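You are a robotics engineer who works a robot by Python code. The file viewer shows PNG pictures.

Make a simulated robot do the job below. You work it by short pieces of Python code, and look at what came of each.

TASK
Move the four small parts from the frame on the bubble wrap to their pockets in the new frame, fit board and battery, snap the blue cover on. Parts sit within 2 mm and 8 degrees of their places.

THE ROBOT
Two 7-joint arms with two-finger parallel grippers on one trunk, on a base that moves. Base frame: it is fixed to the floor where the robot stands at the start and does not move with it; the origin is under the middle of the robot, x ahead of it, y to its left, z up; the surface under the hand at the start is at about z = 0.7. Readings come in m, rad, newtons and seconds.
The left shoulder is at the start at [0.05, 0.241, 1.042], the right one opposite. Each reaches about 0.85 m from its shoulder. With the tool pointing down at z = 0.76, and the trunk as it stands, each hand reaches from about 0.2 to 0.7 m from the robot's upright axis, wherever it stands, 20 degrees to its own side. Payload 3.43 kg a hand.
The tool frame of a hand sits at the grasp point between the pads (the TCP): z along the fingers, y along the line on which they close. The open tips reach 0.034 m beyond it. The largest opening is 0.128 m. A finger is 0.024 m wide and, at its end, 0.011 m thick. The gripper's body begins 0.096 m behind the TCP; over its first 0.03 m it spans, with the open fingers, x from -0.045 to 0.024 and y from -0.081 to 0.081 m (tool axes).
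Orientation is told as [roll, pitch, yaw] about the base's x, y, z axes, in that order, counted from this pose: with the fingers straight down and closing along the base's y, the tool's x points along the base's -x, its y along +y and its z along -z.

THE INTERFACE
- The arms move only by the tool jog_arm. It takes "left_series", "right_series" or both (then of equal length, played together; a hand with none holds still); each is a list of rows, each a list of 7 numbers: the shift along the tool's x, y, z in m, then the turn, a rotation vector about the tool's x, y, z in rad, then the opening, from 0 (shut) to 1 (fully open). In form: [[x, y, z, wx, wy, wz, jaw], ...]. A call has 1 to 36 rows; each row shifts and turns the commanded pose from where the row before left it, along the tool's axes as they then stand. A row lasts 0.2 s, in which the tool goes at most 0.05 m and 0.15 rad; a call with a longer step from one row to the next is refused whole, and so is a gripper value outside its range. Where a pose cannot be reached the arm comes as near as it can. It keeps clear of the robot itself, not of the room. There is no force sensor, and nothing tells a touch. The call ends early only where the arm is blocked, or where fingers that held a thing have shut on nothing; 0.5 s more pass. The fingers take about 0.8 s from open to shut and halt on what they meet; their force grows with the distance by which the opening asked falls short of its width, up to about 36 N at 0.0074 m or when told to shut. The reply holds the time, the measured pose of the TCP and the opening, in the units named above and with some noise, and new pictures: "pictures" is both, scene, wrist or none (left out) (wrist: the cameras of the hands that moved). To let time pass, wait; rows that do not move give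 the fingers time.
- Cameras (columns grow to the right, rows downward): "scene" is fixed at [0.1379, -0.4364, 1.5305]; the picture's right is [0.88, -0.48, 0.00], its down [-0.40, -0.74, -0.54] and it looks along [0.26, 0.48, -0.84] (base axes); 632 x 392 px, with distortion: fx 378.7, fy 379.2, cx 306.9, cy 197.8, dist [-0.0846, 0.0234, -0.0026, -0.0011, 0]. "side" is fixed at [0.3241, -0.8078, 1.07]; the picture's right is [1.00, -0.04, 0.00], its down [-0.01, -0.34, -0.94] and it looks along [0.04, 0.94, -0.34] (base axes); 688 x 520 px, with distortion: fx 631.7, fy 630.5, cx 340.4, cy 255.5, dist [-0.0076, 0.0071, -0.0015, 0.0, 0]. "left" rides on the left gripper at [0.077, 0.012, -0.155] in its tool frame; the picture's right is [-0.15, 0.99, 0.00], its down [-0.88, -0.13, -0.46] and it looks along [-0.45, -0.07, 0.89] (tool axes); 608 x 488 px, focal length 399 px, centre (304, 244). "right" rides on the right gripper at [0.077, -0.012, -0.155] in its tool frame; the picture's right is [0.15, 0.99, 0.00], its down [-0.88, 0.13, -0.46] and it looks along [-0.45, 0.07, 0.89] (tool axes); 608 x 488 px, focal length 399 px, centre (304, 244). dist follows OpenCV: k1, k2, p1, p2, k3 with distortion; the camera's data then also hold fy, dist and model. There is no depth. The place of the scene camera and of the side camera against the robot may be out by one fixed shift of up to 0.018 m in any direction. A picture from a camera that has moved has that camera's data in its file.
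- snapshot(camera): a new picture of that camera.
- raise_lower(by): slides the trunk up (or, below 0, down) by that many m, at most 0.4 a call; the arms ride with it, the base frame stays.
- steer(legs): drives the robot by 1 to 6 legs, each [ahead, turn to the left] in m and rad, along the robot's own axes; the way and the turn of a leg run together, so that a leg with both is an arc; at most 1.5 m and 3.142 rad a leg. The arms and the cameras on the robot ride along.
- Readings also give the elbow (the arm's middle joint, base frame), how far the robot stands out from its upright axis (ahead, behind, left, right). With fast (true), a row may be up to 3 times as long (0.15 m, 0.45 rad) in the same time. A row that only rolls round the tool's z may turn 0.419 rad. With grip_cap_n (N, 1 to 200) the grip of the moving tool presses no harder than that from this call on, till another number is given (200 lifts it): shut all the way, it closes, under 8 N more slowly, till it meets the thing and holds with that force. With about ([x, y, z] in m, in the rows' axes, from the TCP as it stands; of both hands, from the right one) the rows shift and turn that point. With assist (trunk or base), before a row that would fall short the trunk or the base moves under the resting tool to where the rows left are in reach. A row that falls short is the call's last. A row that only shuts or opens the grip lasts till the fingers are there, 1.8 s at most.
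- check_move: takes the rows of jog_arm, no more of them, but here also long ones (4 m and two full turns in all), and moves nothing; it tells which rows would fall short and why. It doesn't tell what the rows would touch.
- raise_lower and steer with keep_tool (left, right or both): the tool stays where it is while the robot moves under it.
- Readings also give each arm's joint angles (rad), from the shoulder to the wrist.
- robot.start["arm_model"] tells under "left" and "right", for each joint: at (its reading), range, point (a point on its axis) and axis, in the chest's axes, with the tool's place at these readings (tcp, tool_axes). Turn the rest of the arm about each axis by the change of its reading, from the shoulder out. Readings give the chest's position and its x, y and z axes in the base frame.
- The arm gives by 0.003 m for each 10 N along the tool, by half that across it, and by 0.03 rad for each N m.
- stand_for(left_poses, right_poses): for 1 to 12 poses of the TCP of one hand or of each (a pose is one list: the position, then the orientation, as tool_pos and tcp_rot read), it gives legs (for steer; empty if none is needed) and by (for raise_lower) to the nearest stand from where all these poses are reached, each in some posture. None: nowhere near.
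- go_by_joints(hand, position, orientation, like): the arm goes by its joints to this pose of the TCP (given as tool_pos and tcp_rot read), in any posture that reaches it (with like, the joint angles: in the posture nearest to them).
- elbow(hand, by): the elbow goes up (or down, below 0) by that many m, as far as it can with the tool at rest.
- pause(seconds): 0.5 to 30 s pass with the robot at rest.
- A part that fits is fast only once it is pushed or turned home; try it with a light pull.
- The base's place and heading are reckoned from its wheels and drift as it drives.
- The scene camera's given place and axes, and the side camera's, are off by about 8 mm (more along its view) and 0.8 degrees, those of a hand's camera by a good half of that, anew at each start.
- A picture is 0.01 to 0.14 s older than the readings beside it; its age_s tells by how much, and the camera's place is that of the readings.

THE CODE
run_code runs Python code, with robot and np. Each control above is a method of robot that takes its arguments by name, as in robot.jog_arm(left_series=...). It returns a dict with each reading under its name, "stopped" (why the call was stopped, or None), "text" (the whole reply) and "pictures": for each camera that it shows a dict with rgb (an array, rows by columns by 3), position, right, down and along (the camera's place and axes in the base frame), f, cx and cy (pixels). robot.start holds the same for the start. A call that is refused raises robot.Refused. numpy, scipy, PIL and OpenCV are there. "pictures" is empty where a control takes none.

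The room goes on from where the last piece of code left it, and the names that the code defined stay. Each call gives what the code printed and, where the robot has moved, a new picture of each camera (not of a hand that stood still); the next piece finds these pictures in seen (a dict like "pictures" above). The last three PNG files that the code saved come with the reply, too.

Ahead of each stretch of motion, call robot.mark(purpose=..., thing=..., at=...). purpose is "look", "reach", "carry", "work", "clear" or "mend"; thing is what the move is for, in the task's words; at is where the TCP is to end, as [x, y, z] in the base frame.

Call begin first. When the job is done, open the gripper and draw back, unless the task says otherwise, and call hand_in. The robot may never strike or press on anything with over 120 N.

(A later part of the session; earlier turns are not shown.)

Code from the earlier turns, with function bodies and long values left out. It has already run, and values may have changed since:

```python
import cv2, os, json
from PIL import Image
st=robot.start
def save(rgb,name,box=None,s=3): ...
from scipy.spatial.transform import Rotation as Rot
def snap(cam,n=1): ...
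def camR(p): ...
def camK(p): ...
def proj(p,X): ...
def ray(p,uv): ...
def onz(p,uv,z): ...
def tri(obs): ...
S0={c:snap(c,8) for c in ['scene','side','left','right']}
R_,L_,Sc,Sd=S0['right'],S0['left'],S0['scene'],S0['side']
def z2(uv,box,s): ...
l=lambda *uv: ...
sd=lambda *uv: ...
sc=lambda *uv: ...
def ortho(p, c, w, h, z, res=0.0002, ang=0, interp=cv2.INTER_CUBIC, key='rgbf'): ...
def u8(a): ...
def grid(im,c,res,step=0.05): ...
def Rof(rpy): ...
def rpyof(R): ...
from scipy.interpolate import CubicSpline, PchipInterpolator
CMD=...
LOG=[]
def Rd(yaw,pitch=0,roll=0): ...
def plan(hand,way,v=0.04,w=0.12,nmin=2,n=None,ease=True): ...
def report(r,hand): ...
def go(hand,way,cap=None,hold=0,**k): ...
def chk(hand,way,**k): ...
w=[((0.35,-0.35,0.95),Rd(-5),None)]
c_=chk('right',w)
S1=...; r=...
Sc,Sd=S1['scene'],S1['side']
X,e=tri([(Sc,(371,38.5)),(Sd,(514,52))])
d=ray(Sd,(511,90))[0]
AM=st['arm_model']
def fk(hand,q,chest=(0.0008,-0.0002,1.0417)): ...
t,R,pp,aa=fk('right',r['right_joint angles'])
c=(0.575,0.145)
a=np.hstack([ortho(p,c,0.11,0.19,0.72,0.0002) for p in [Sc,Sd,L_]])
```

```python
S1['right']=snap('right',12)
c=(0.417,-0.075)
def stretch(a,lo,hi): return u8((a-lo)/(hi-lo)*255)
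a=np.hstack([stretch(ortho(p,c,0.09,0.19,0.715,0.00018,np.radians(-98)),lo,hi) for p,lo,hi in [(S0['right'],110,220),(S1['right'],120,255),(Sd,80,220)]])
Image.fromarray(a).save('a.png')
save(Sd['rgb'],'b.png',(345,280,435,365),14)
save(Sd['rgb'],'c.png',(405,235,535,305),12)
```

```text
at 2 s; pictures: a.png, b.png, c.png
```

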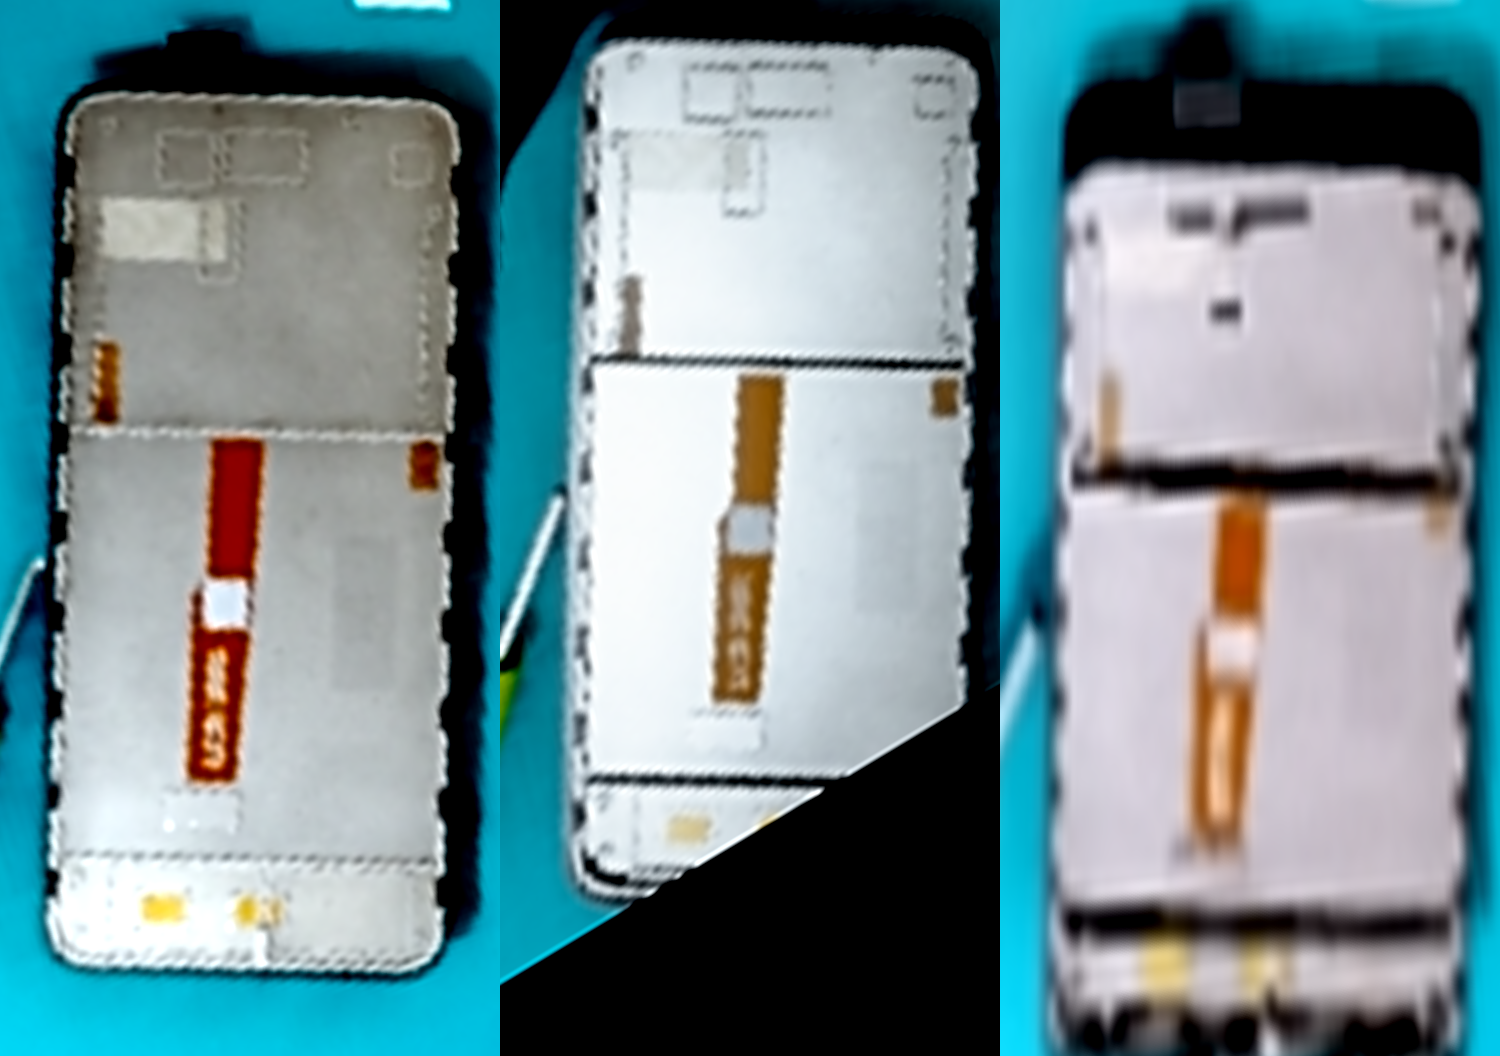

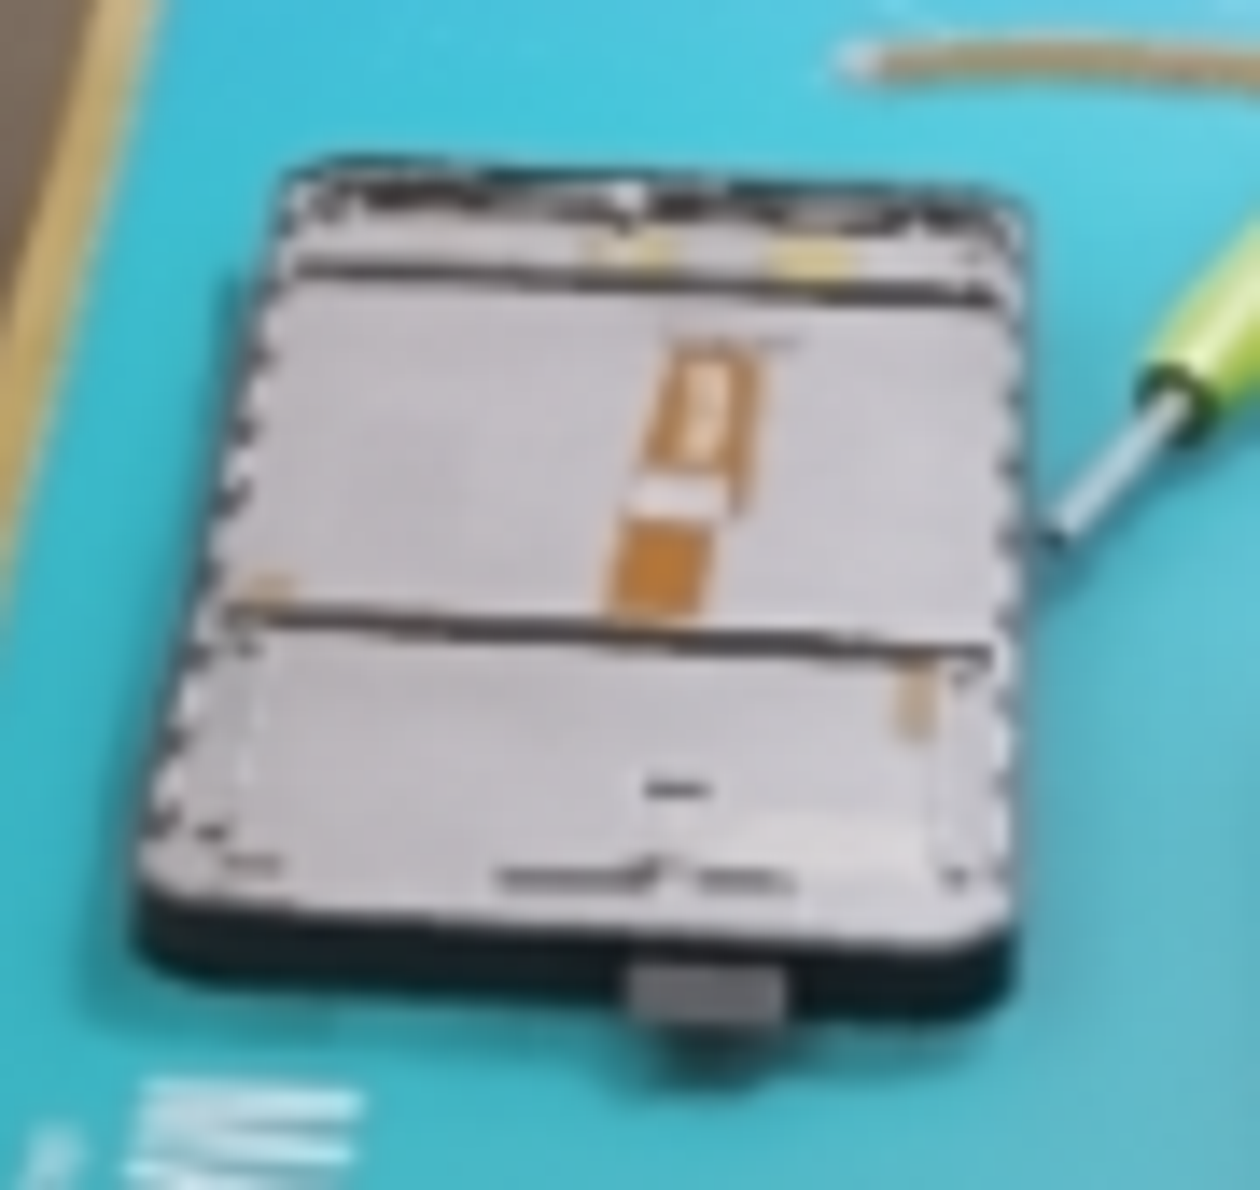

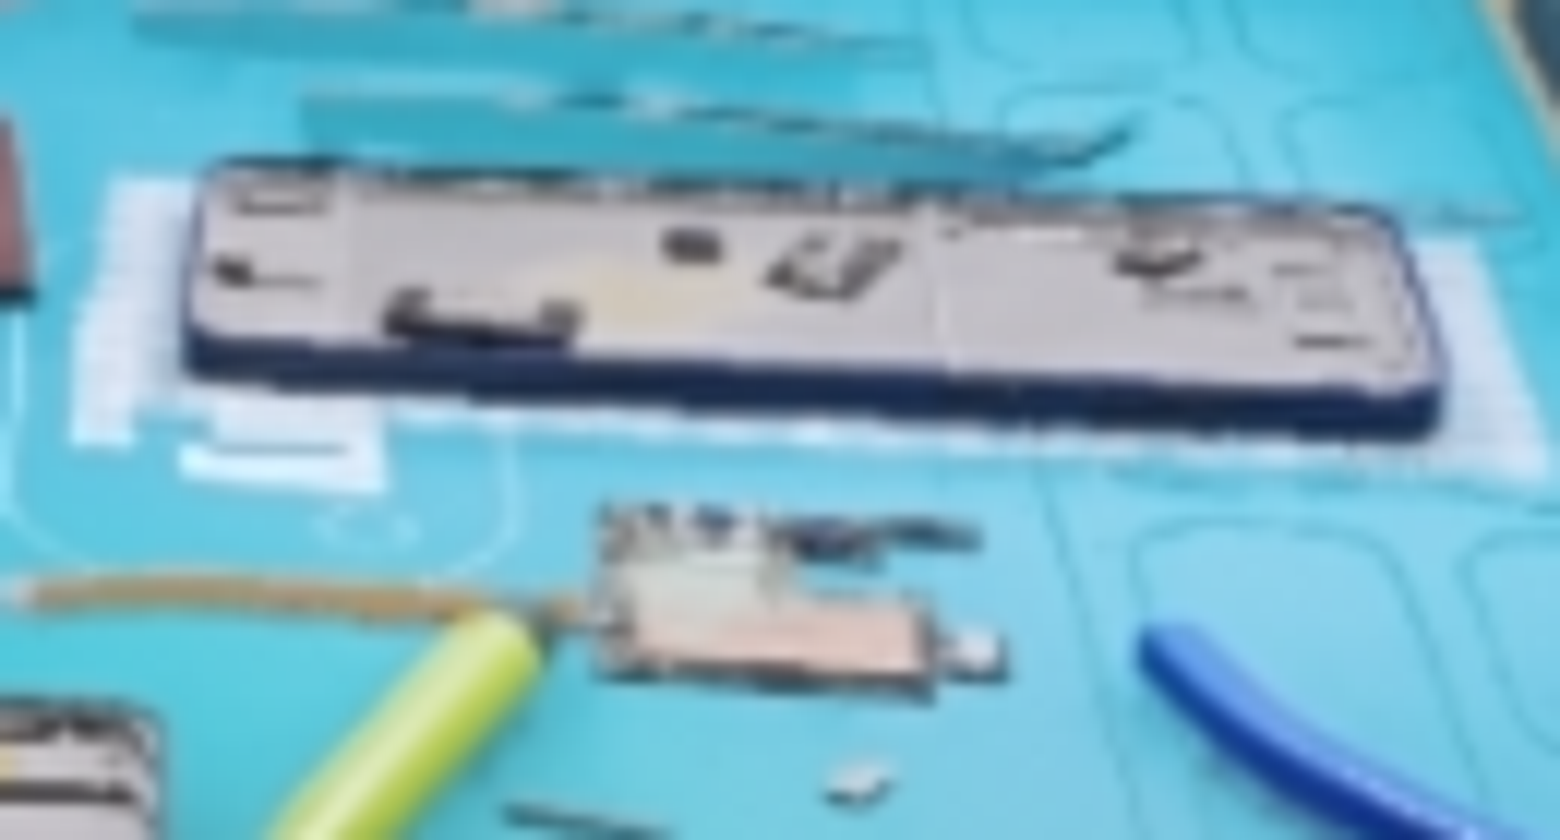

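```python
VIEWS={'left':[],'right':[]}
def keep(hand,r,n=10,name=None):
    p=snap(hand,n); p['tp']=np.array(r[hand+'_tool_pos']); p['tR']=Rof(r[hand+'_tcp_rot']); p['gap']=r[hand+'_finger_gap']; p['q']=r[hand+'_joint angles']; p['cmd']=[np.copy(x) for x in CMD[hand]]; p['name']=name; p['hand']=hand
    VIEWS[hand].append(p); print('view',len(VIEWS[hand])-1,'cam in tool',(p['tR'].T@(p['position']-p['tp'])*1e3).round(2)); return p
for h in ['left','right']:
    p=S0[h]; p.update(tp=np.array(st[h+'_tool_pos']),tR=Rof(st[h+'_tcp_rot']),gap=0.128,q=st[h+'_joint angles'],hand=h); VIEWS[h].append(p)
keep('right',r)
w=[((0.43,0.2,0.935),Rd(-8),None),((0.475,0.135,0.815),Rd(-15),0.11)]
c_=chk('left',w)
if 'every row' in c_['text']:
    robot.mark(purpose='reach',thing='small part (speaker) in the old frame',at=[0.528,0.127,0.755])
    r=go('left',w)
    p=keep('left',r)
    save(p['rgb'],'a.png',(140,130,460,370),5)
    Image.fromarray(u8(ortho(p,(0.57,0.11),0.21,0.2,0.718,0.00015))).save('b.png')
```

```text
view 1 cam in tool [  77.84  -12.46 -155.56]
8 every row is in reach
left t 4.7 stopped None pos [0.4765 0.1358 0.814 ] err mm [ 1.5  0.8 -1. ] rot [ -0.17  -0.29 -14.84] gap 0.1097 q [1.639, 0.578, -1.635, 1.676, 1.625, -1.534, 0.838] elbow [0.3188, 0.3934, 1.0583] chest [0.0003, 0.0007, 1.0413]
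view 1 cam in tool [  77.07   10.67 -155.22]
at 5 s; pictures: scene, left, side, a.png, b.png
```

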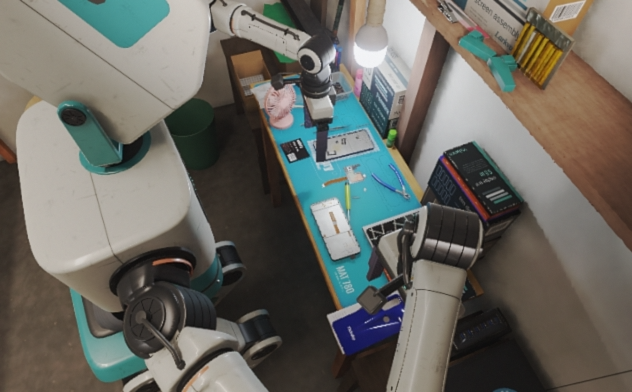

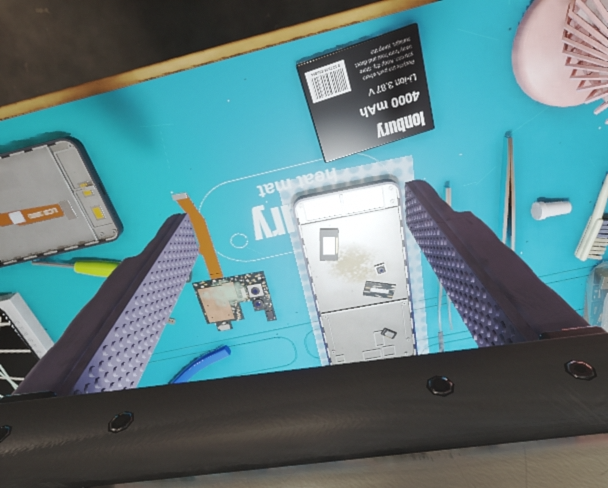

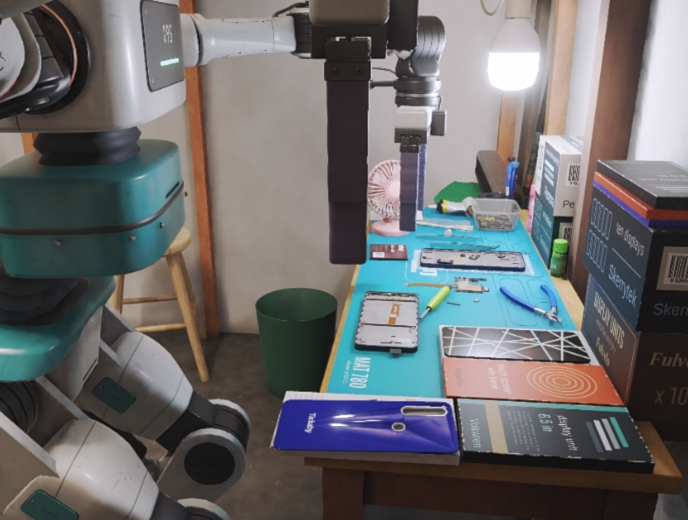

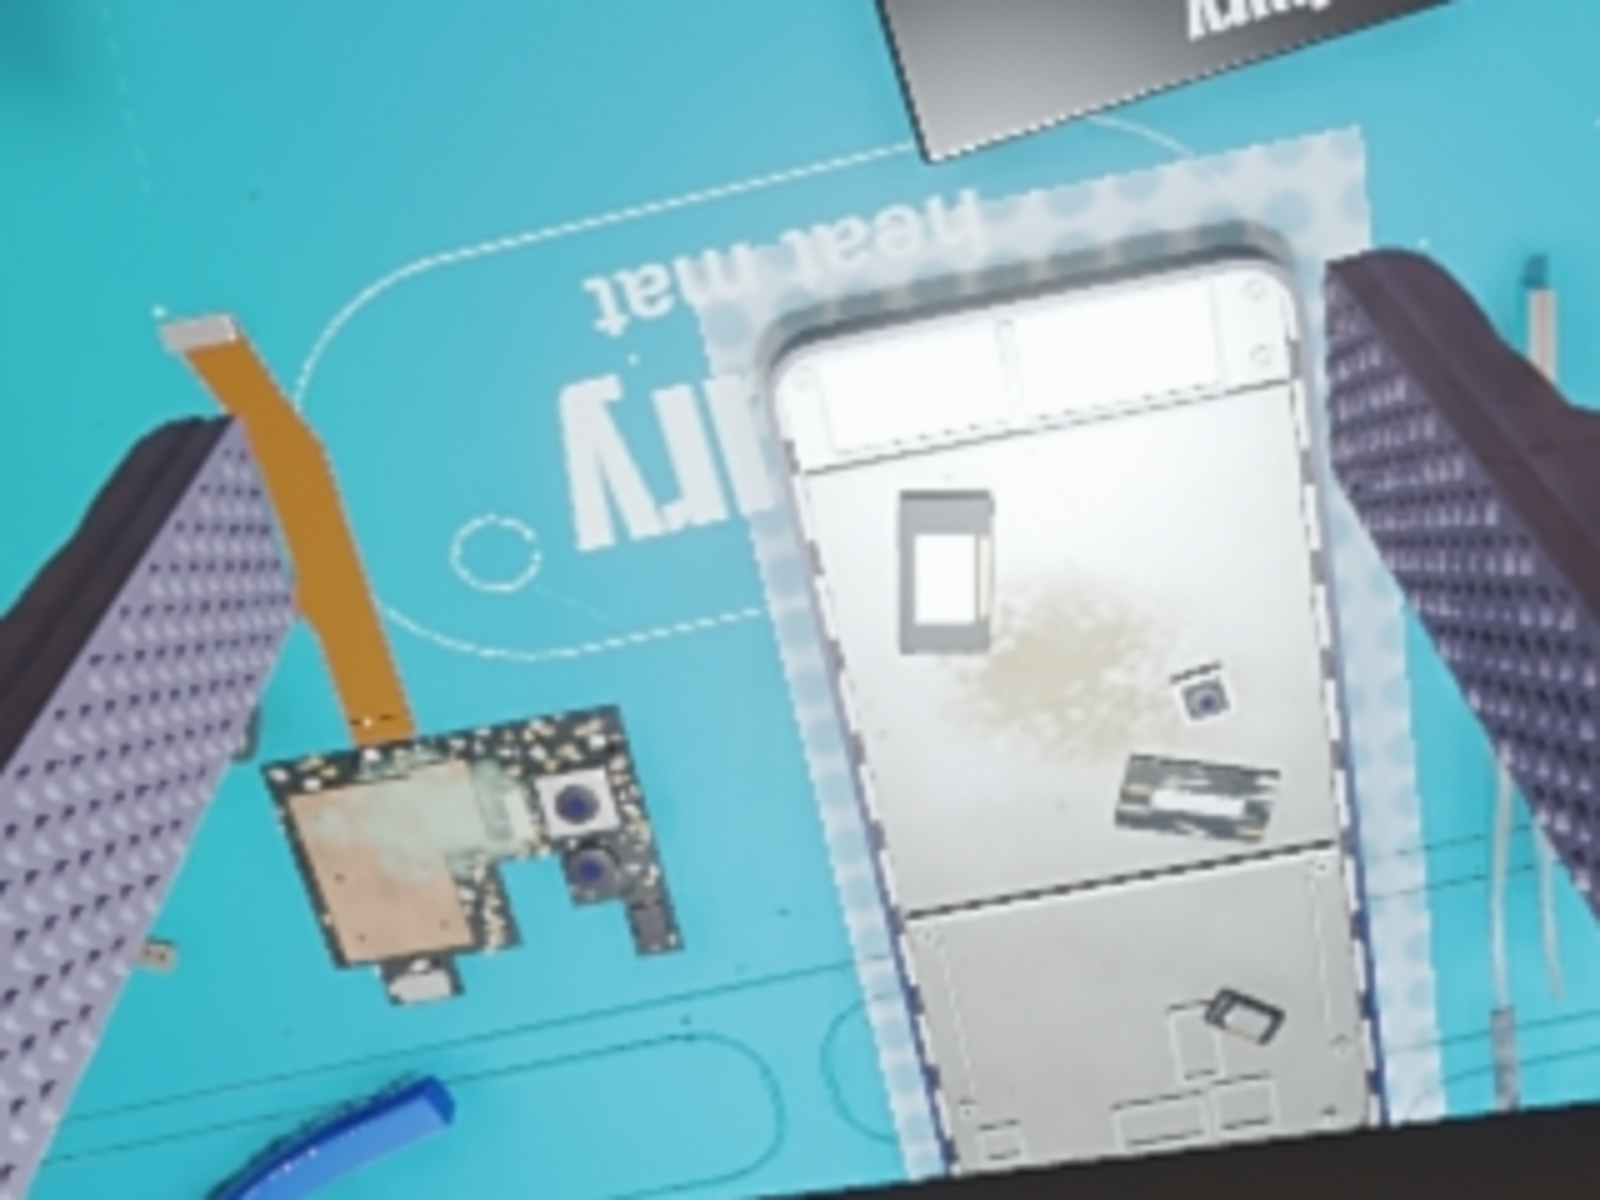

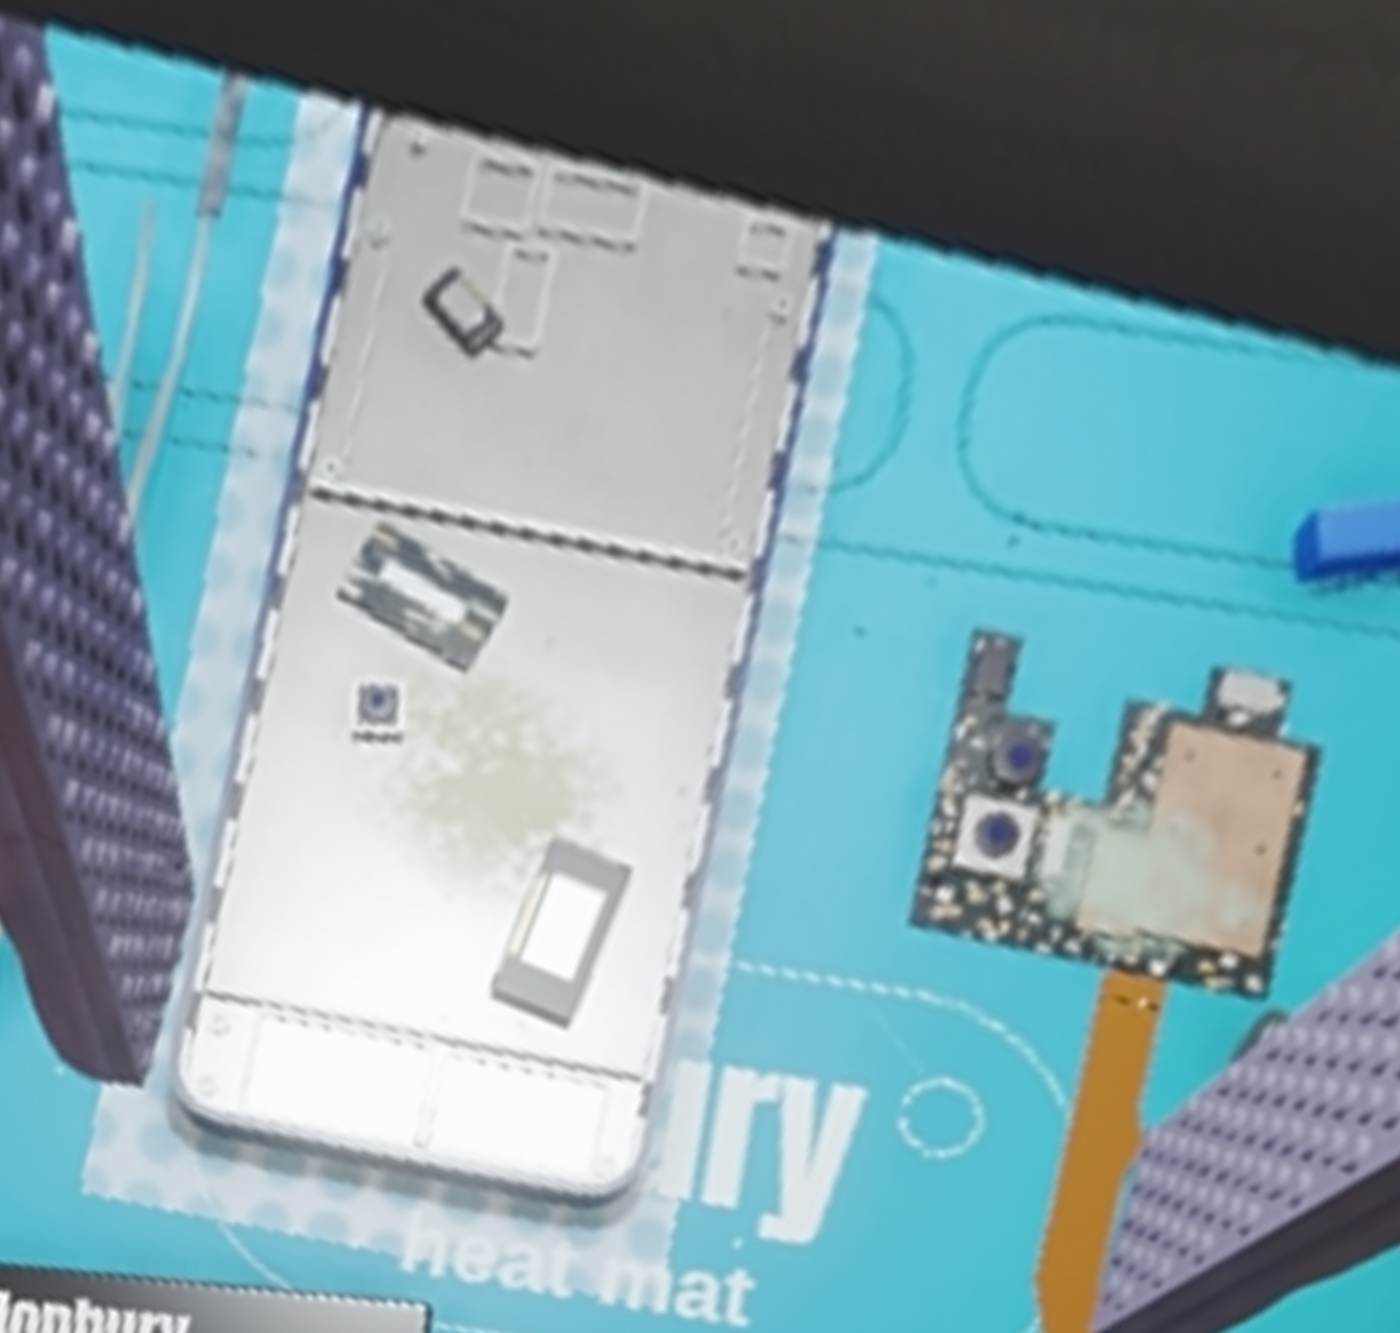

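```python
def snapdark(cam,n=24,k=8):
    ims=[robot.snapshot(camera=cam)['pictures'][cam]['rgb'].astype(np.float32) for i in range(n)]
    ims.sort(key=lambda a:a.mean()); return np.mean(ims[:k],0)
V=VIEWS['left']; V[1]['dark']=snapdark('left')
def hp(a,s=25,g=5):
    y=a.mean(2); return u8(np.repeat((128+g*(y-cv2.GaussianBlur(y,(0,0),s)))[...,None],3,2))
def ticks(im,res,step=0.005):
    im=u8(im.astype(np.float32)-.4).copy(); nv,nu=im.shape[:2]
    for k in range(-60,61):
        u=int(round(nu/2-.5+k*step/res)); v=int(round(nv/2-.5+k*step/res))
        if 0<=u<nu: cv2.line(im,(u,0),(u,8),(255,0,0),1); cv2.putText(im,'%d'%round(-k*step*1e3),(u-8,22),0,.4,(255,0,0),1)
        if 0<=v<nv: cv2.line(im,(0,v),(8,v),(255,0,0),1); cv2.putText(im,'%d'%round(-k*step*1e3),(10,v+4),0,.4,(255,0,0),1)
    return im
a=ortho(V[1],(0.512,0.15),0.085,0.05,0.718,0.00006,np.radians(-10),key='dark')
Image.fromarray(np.vstack([ticks(stretch(a,190,255),0.00006),ticks(hp(a,25,10),0.00006)])).save('a.png')
a=ortho(V[1],(0.428,-0.012),0.085,0.05,0.714,0.00006,np.radians(-99))
Image.fromarray(np.vstack([ticks(stretch(a,40,190),0.00006),ticks(hp(a,25,5),0.00006)])).save('b.png')
save(u8(V[1]['dark']),'c.png',(350,255,410,305),24)
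```

```text
at 5 s; pictures: a.png, b.png, c.png
```

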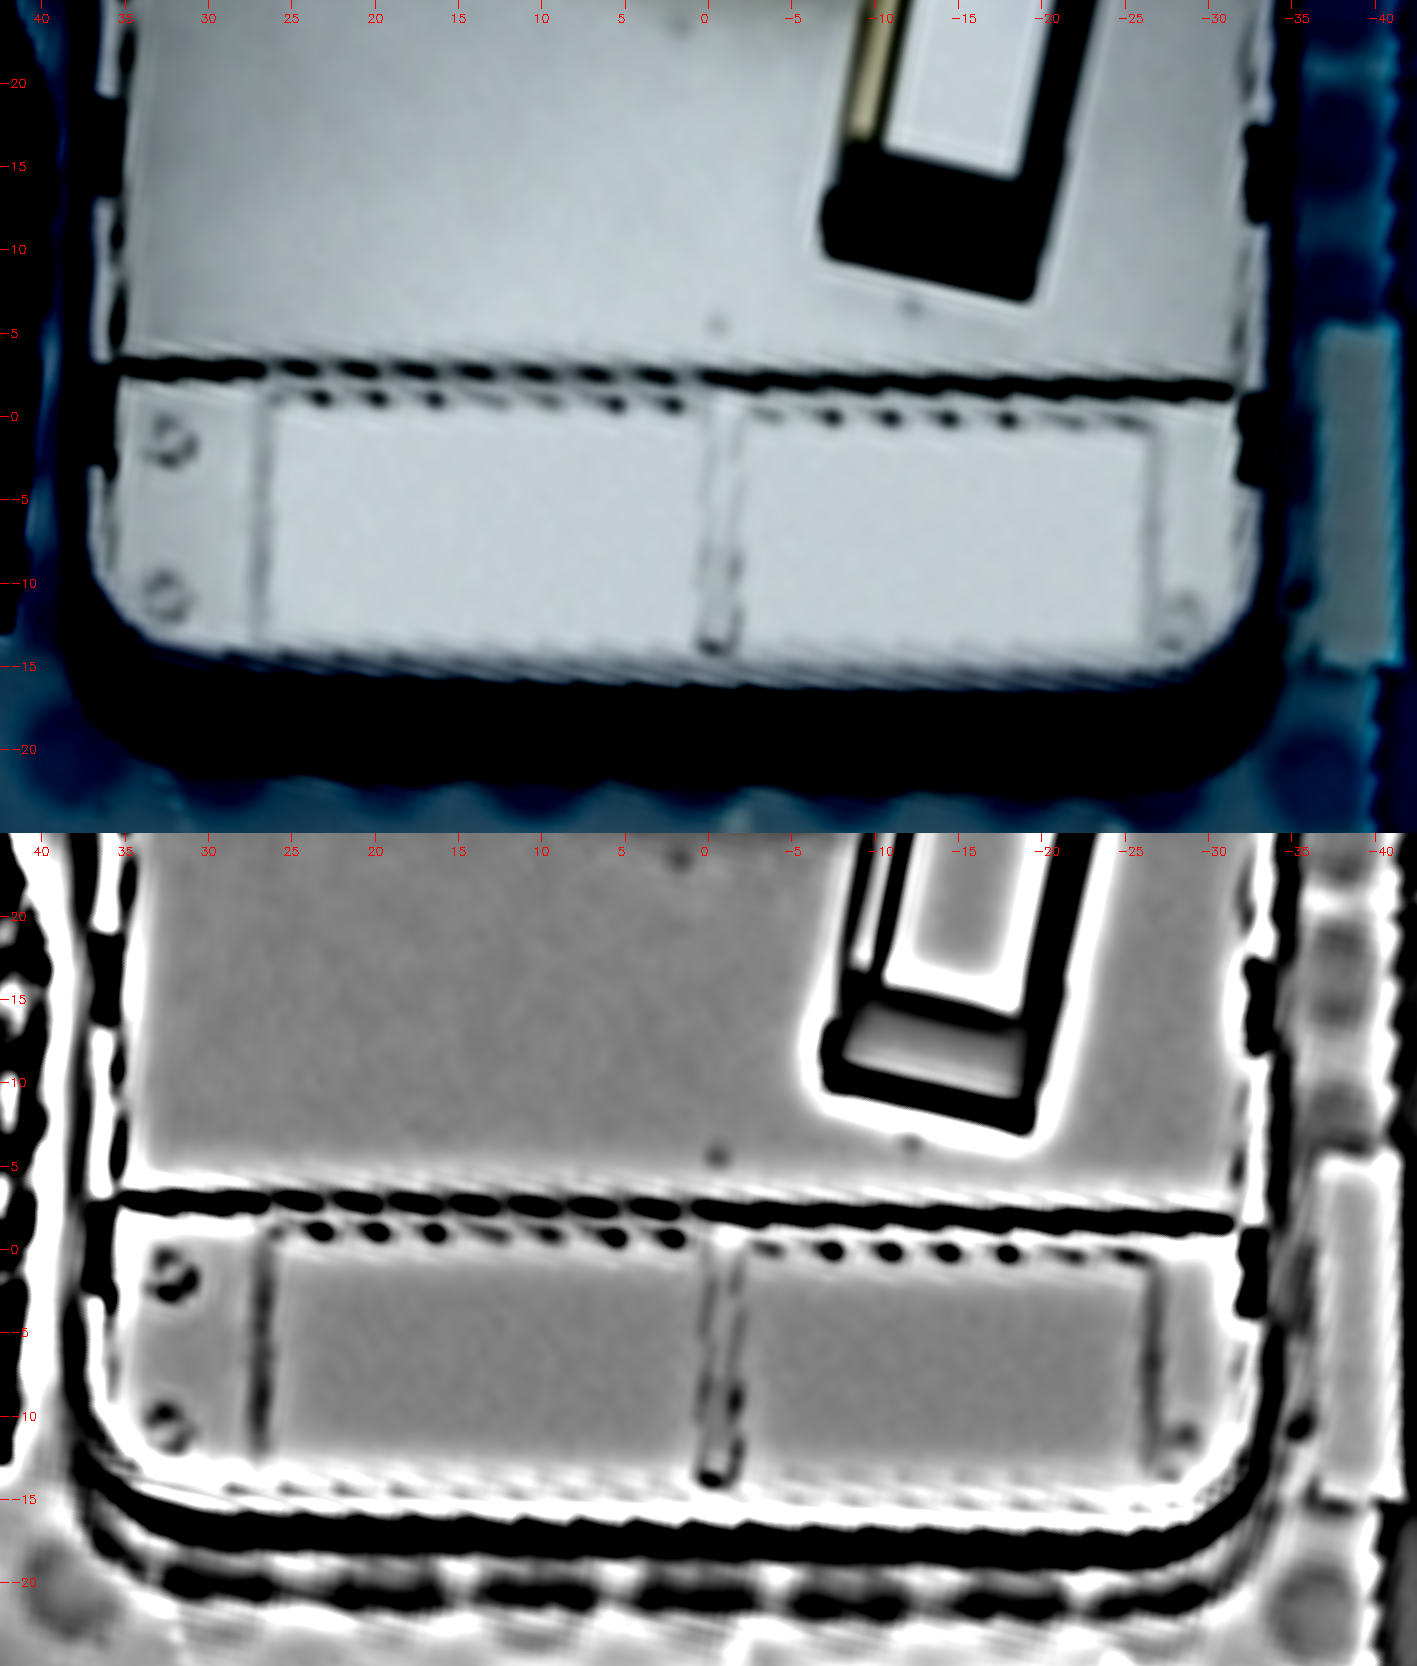

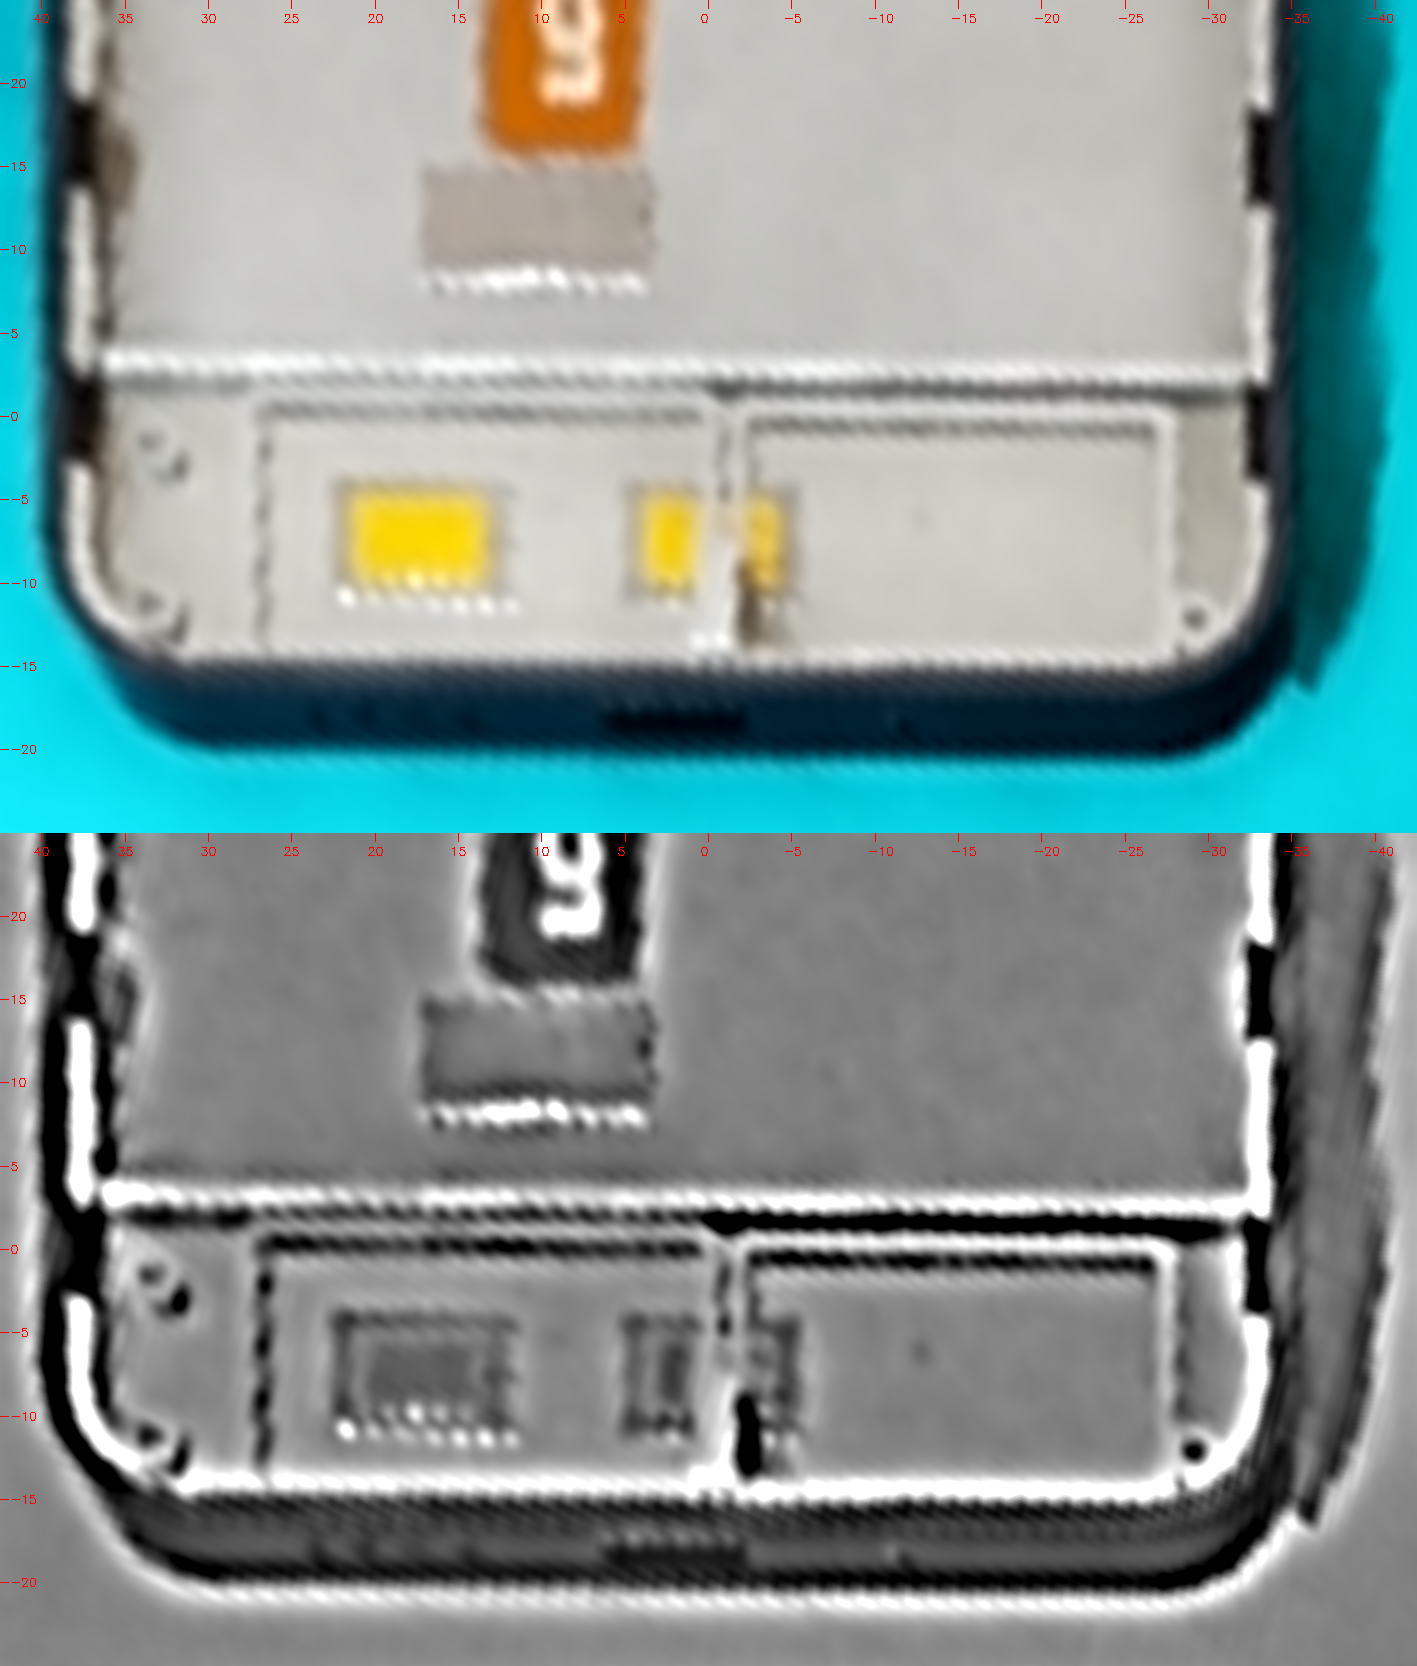

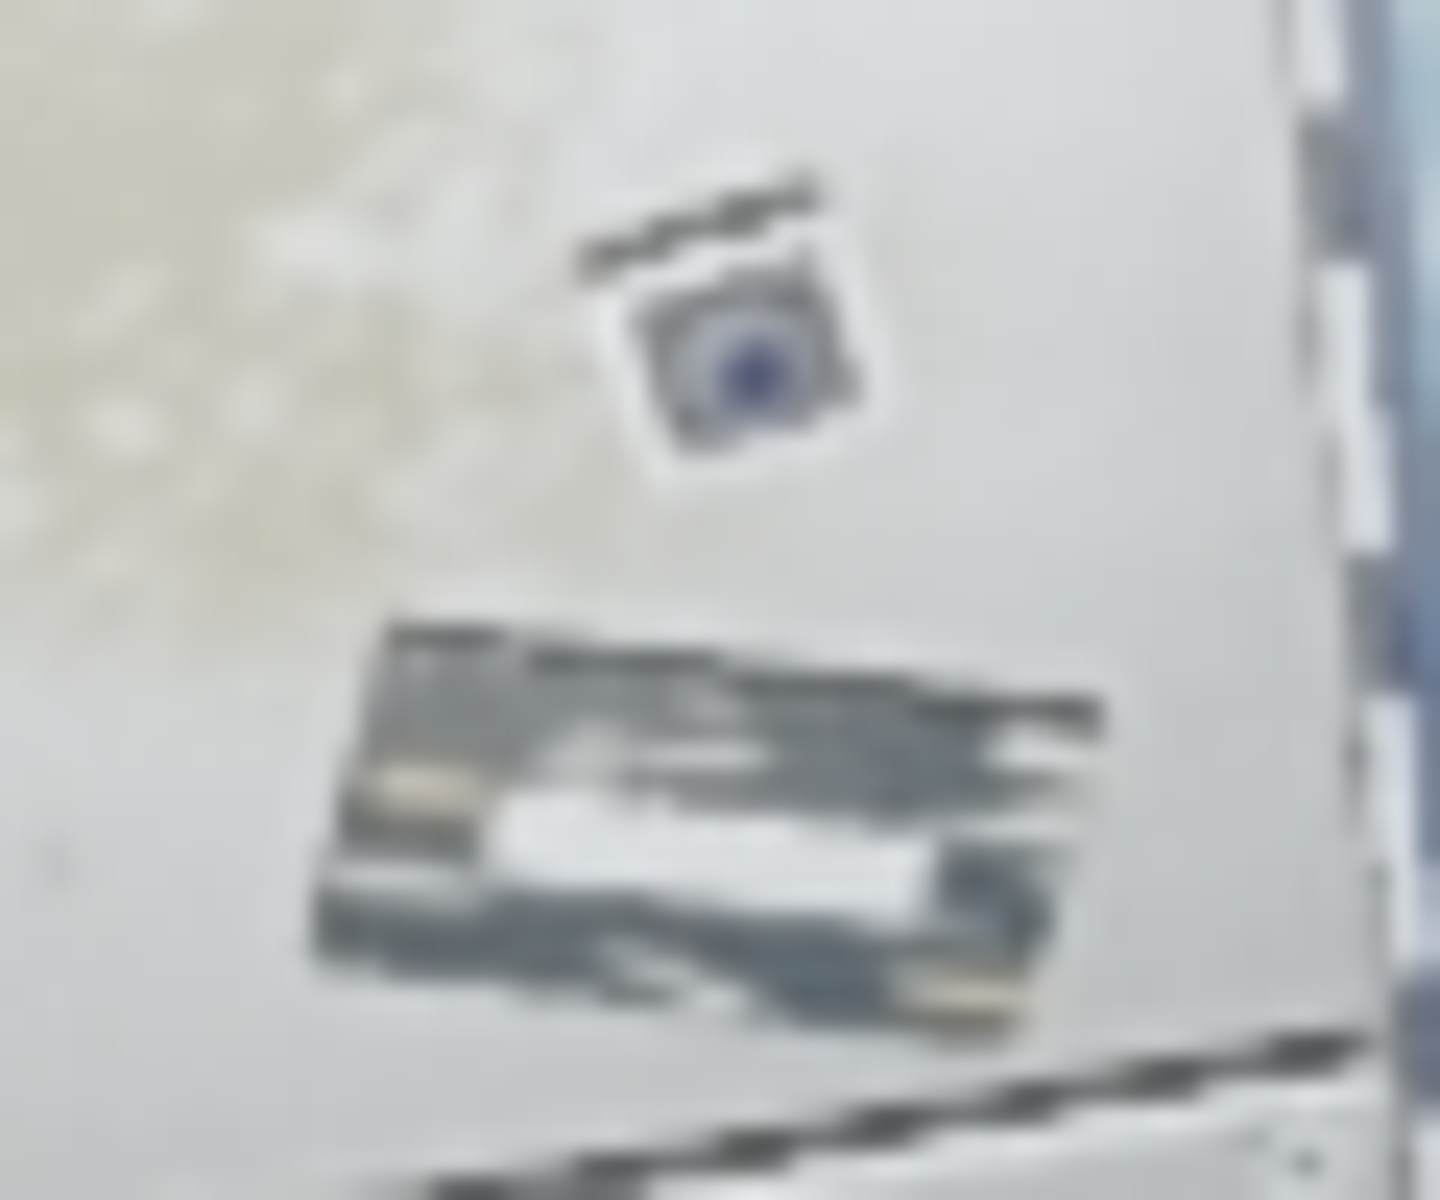

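```python
p=snap('right',1); q=VIEWS['right'][1]
print(q['position'],q['along'],q['right'],q['tp'],rpyof(q['tR']))
print(p['position'],p['along'],p['right'],r['right_tool_pos'],r['right_tcp_rot'],r['right_joint angles'],r['chest position'],r['chest axes'])
for h in VIEWS:
    for p in VIEWS[h]:
        print(h,(p['tR'].T@camR(p)).round(4).tolist(), fk(h,p['q'])[0].round(4),p['tp'],rpyof(fk(h,p['q'])[1]).round(4),rpyof(p['tR']).round(4))
def crop(p,uv,hw=20,s=12,key='rgbf',gam=1,marks=None):
    u0,v0=int(round(uv[0]))-hw,int(round(uv[1]))-hw
    n=2*hw*s
    g=(np.arange(n)+.5)/s-.5
    U,W=np.meshgrid((u0+g).astype(np.float32),(v0+g).astype(np.float32))
    a=cv2.remap(p[key].astype(np.float32),U,W,cv2.INTER_CUBIC); a=u8(255*(np.clip(a,0,255)/255)**gam).copy()
    for k in range(2*hw):
        x=int((k+.5)*s)
        if (u0+k)%5==0: cv2.line(a,(x,0),(x,7),(255,0,0),1); (u0+k)%10==0 and cv2.putText(a,str(u0+k),(x-12,19),0,.4,(255,0,0),1)
        if (v0+k)%5==0: cv2.line(a,(0,x),(7,x),(255,0,0),1); (v0+k)%10==0 and cv2.putText(a,str(v0+k),(9,x+4),0,.4,(255,0,0),1)
    if marks is not None:
        for m in np.reshape(marks,(-1,2)):
            cv2.drawMarker(a,(int(round((m[0]-u0+.5)*s-.5)),int(round((m[1]-v0+.5)*s-.5))),(255,0,0),cv2.MARKER_CROSS,9,1)
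    return a
def tips(gap): return np.array([[sx*.012,sy*(gap/2+t),.034] for sy in(-1,1) for sx in (1,-1) for t in (0,.011)])
rows=[]
for p in [V[0],V[1],VIEWS['right'][1]]:
    uv=proj(p,p['tp']+tips(p['gap'])@p['tR'].T); print(uv.round(1).tolist())
    rows.append(np.hstack([crop(p,uv[:4].mean(0),36,10,gam=.6,marks=uv),crop(p,uv[4:].mean(0),36,10,gam=.6,marks=uv)]))
for a,n in zip(rows,'abc'): Image.fromarray(a).save(n+'.png')
```

```text
[ 0.2724 -0.355   1.1032] [ 0.4566  0.0319 -0.8891] [-0.0656  0.9979  0.002 ] [ 0.3513 -0.3489  0.9478] [ 6.9388939e-18 -2.0000000e-03 -8.1000000e-02]
[ 0.2744 -0.3538  1.103 ] [ 0.4556  0.031  -0.8896] [-0.0642  0.9979  0.0018] [0.3518, -0.3486, 0.9476] [-0.002, -0.002, -0.081] [1.915, 1.314, -1.457, 2.054, -1.274, 1.918, -2.262] [0.0003, 0.0007, 1.0413] [[1.0, 0.0, 0.0], [0.0, 1.0, 0.0], [0.0, 0.0, 1.0]]
left [[-0.1476, -0.8804, -0.4506], [0.9891, -0.1312, -0.0676], [0.0004, -0.4556, 0.8902]] [0.4115 0.3124 0.9764] [0.4107 0.313  0.9762] [-0.0002  0.0007  0.0002] [0.    0.    0.001]
left [[-0.1454, -0.8813, -0.4495], [0.9893, -0.1296, -0.0658], [-0.0003, -0.4543, 0.8909]] [0.4762 0.1353 0.8141] [0.4765 0.1358 0.814 ] [-0.0032 -0.0026 -0.2572] [-0.003 -0.005 -0.259]
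right [[0.1459, -0.8802, -0.4515], [0.9893, 0.1304, 0.0655], [0.0011, -0.4563, 0.8899]] [ 0.436  -0.0681  1.0046] [ 0.435  -0.0668  1.0054] [ 0.0012  0.001  -0.0003] [0.001 0.001 0.   ]
right [[0.1461, -0.8807, -0.4507], [0.9893, 0.129, 0.0687], [-0.0023, -0.4559, 0.89]] [ 0.3514 -0.3492  0.9481] [ 0.3513 -0.3489  0.9478] [ 0.0032 -0.0022 -0.081 ] [ 0.    -0.002 -0.081]
[[176.0, 206.2], [155.1, 209.1], [189.1, 247.6], [169.2, 250.3], [430.7, 169.9], [453.6, 166.7], [430.9, 215.0], [452.6, 212.1]]
[[194.6, 204.3], [173.6, 207.2], [206.7, 245.9], [186.7, 248.6], [412.7, 173.7], [435.5, 170.5], [413.8, 218.4], [435.3, 215.6]]
[[178.9, 172.1], [156.0, 168.9], [178.7, 216.9], [157.0, 214.0], [432.6, 207.6], [453.4, 210.5], [419.6, 248.8], [439.4, 251.4]]
at 5 s; pictures: a.png, b.png, c.png
```

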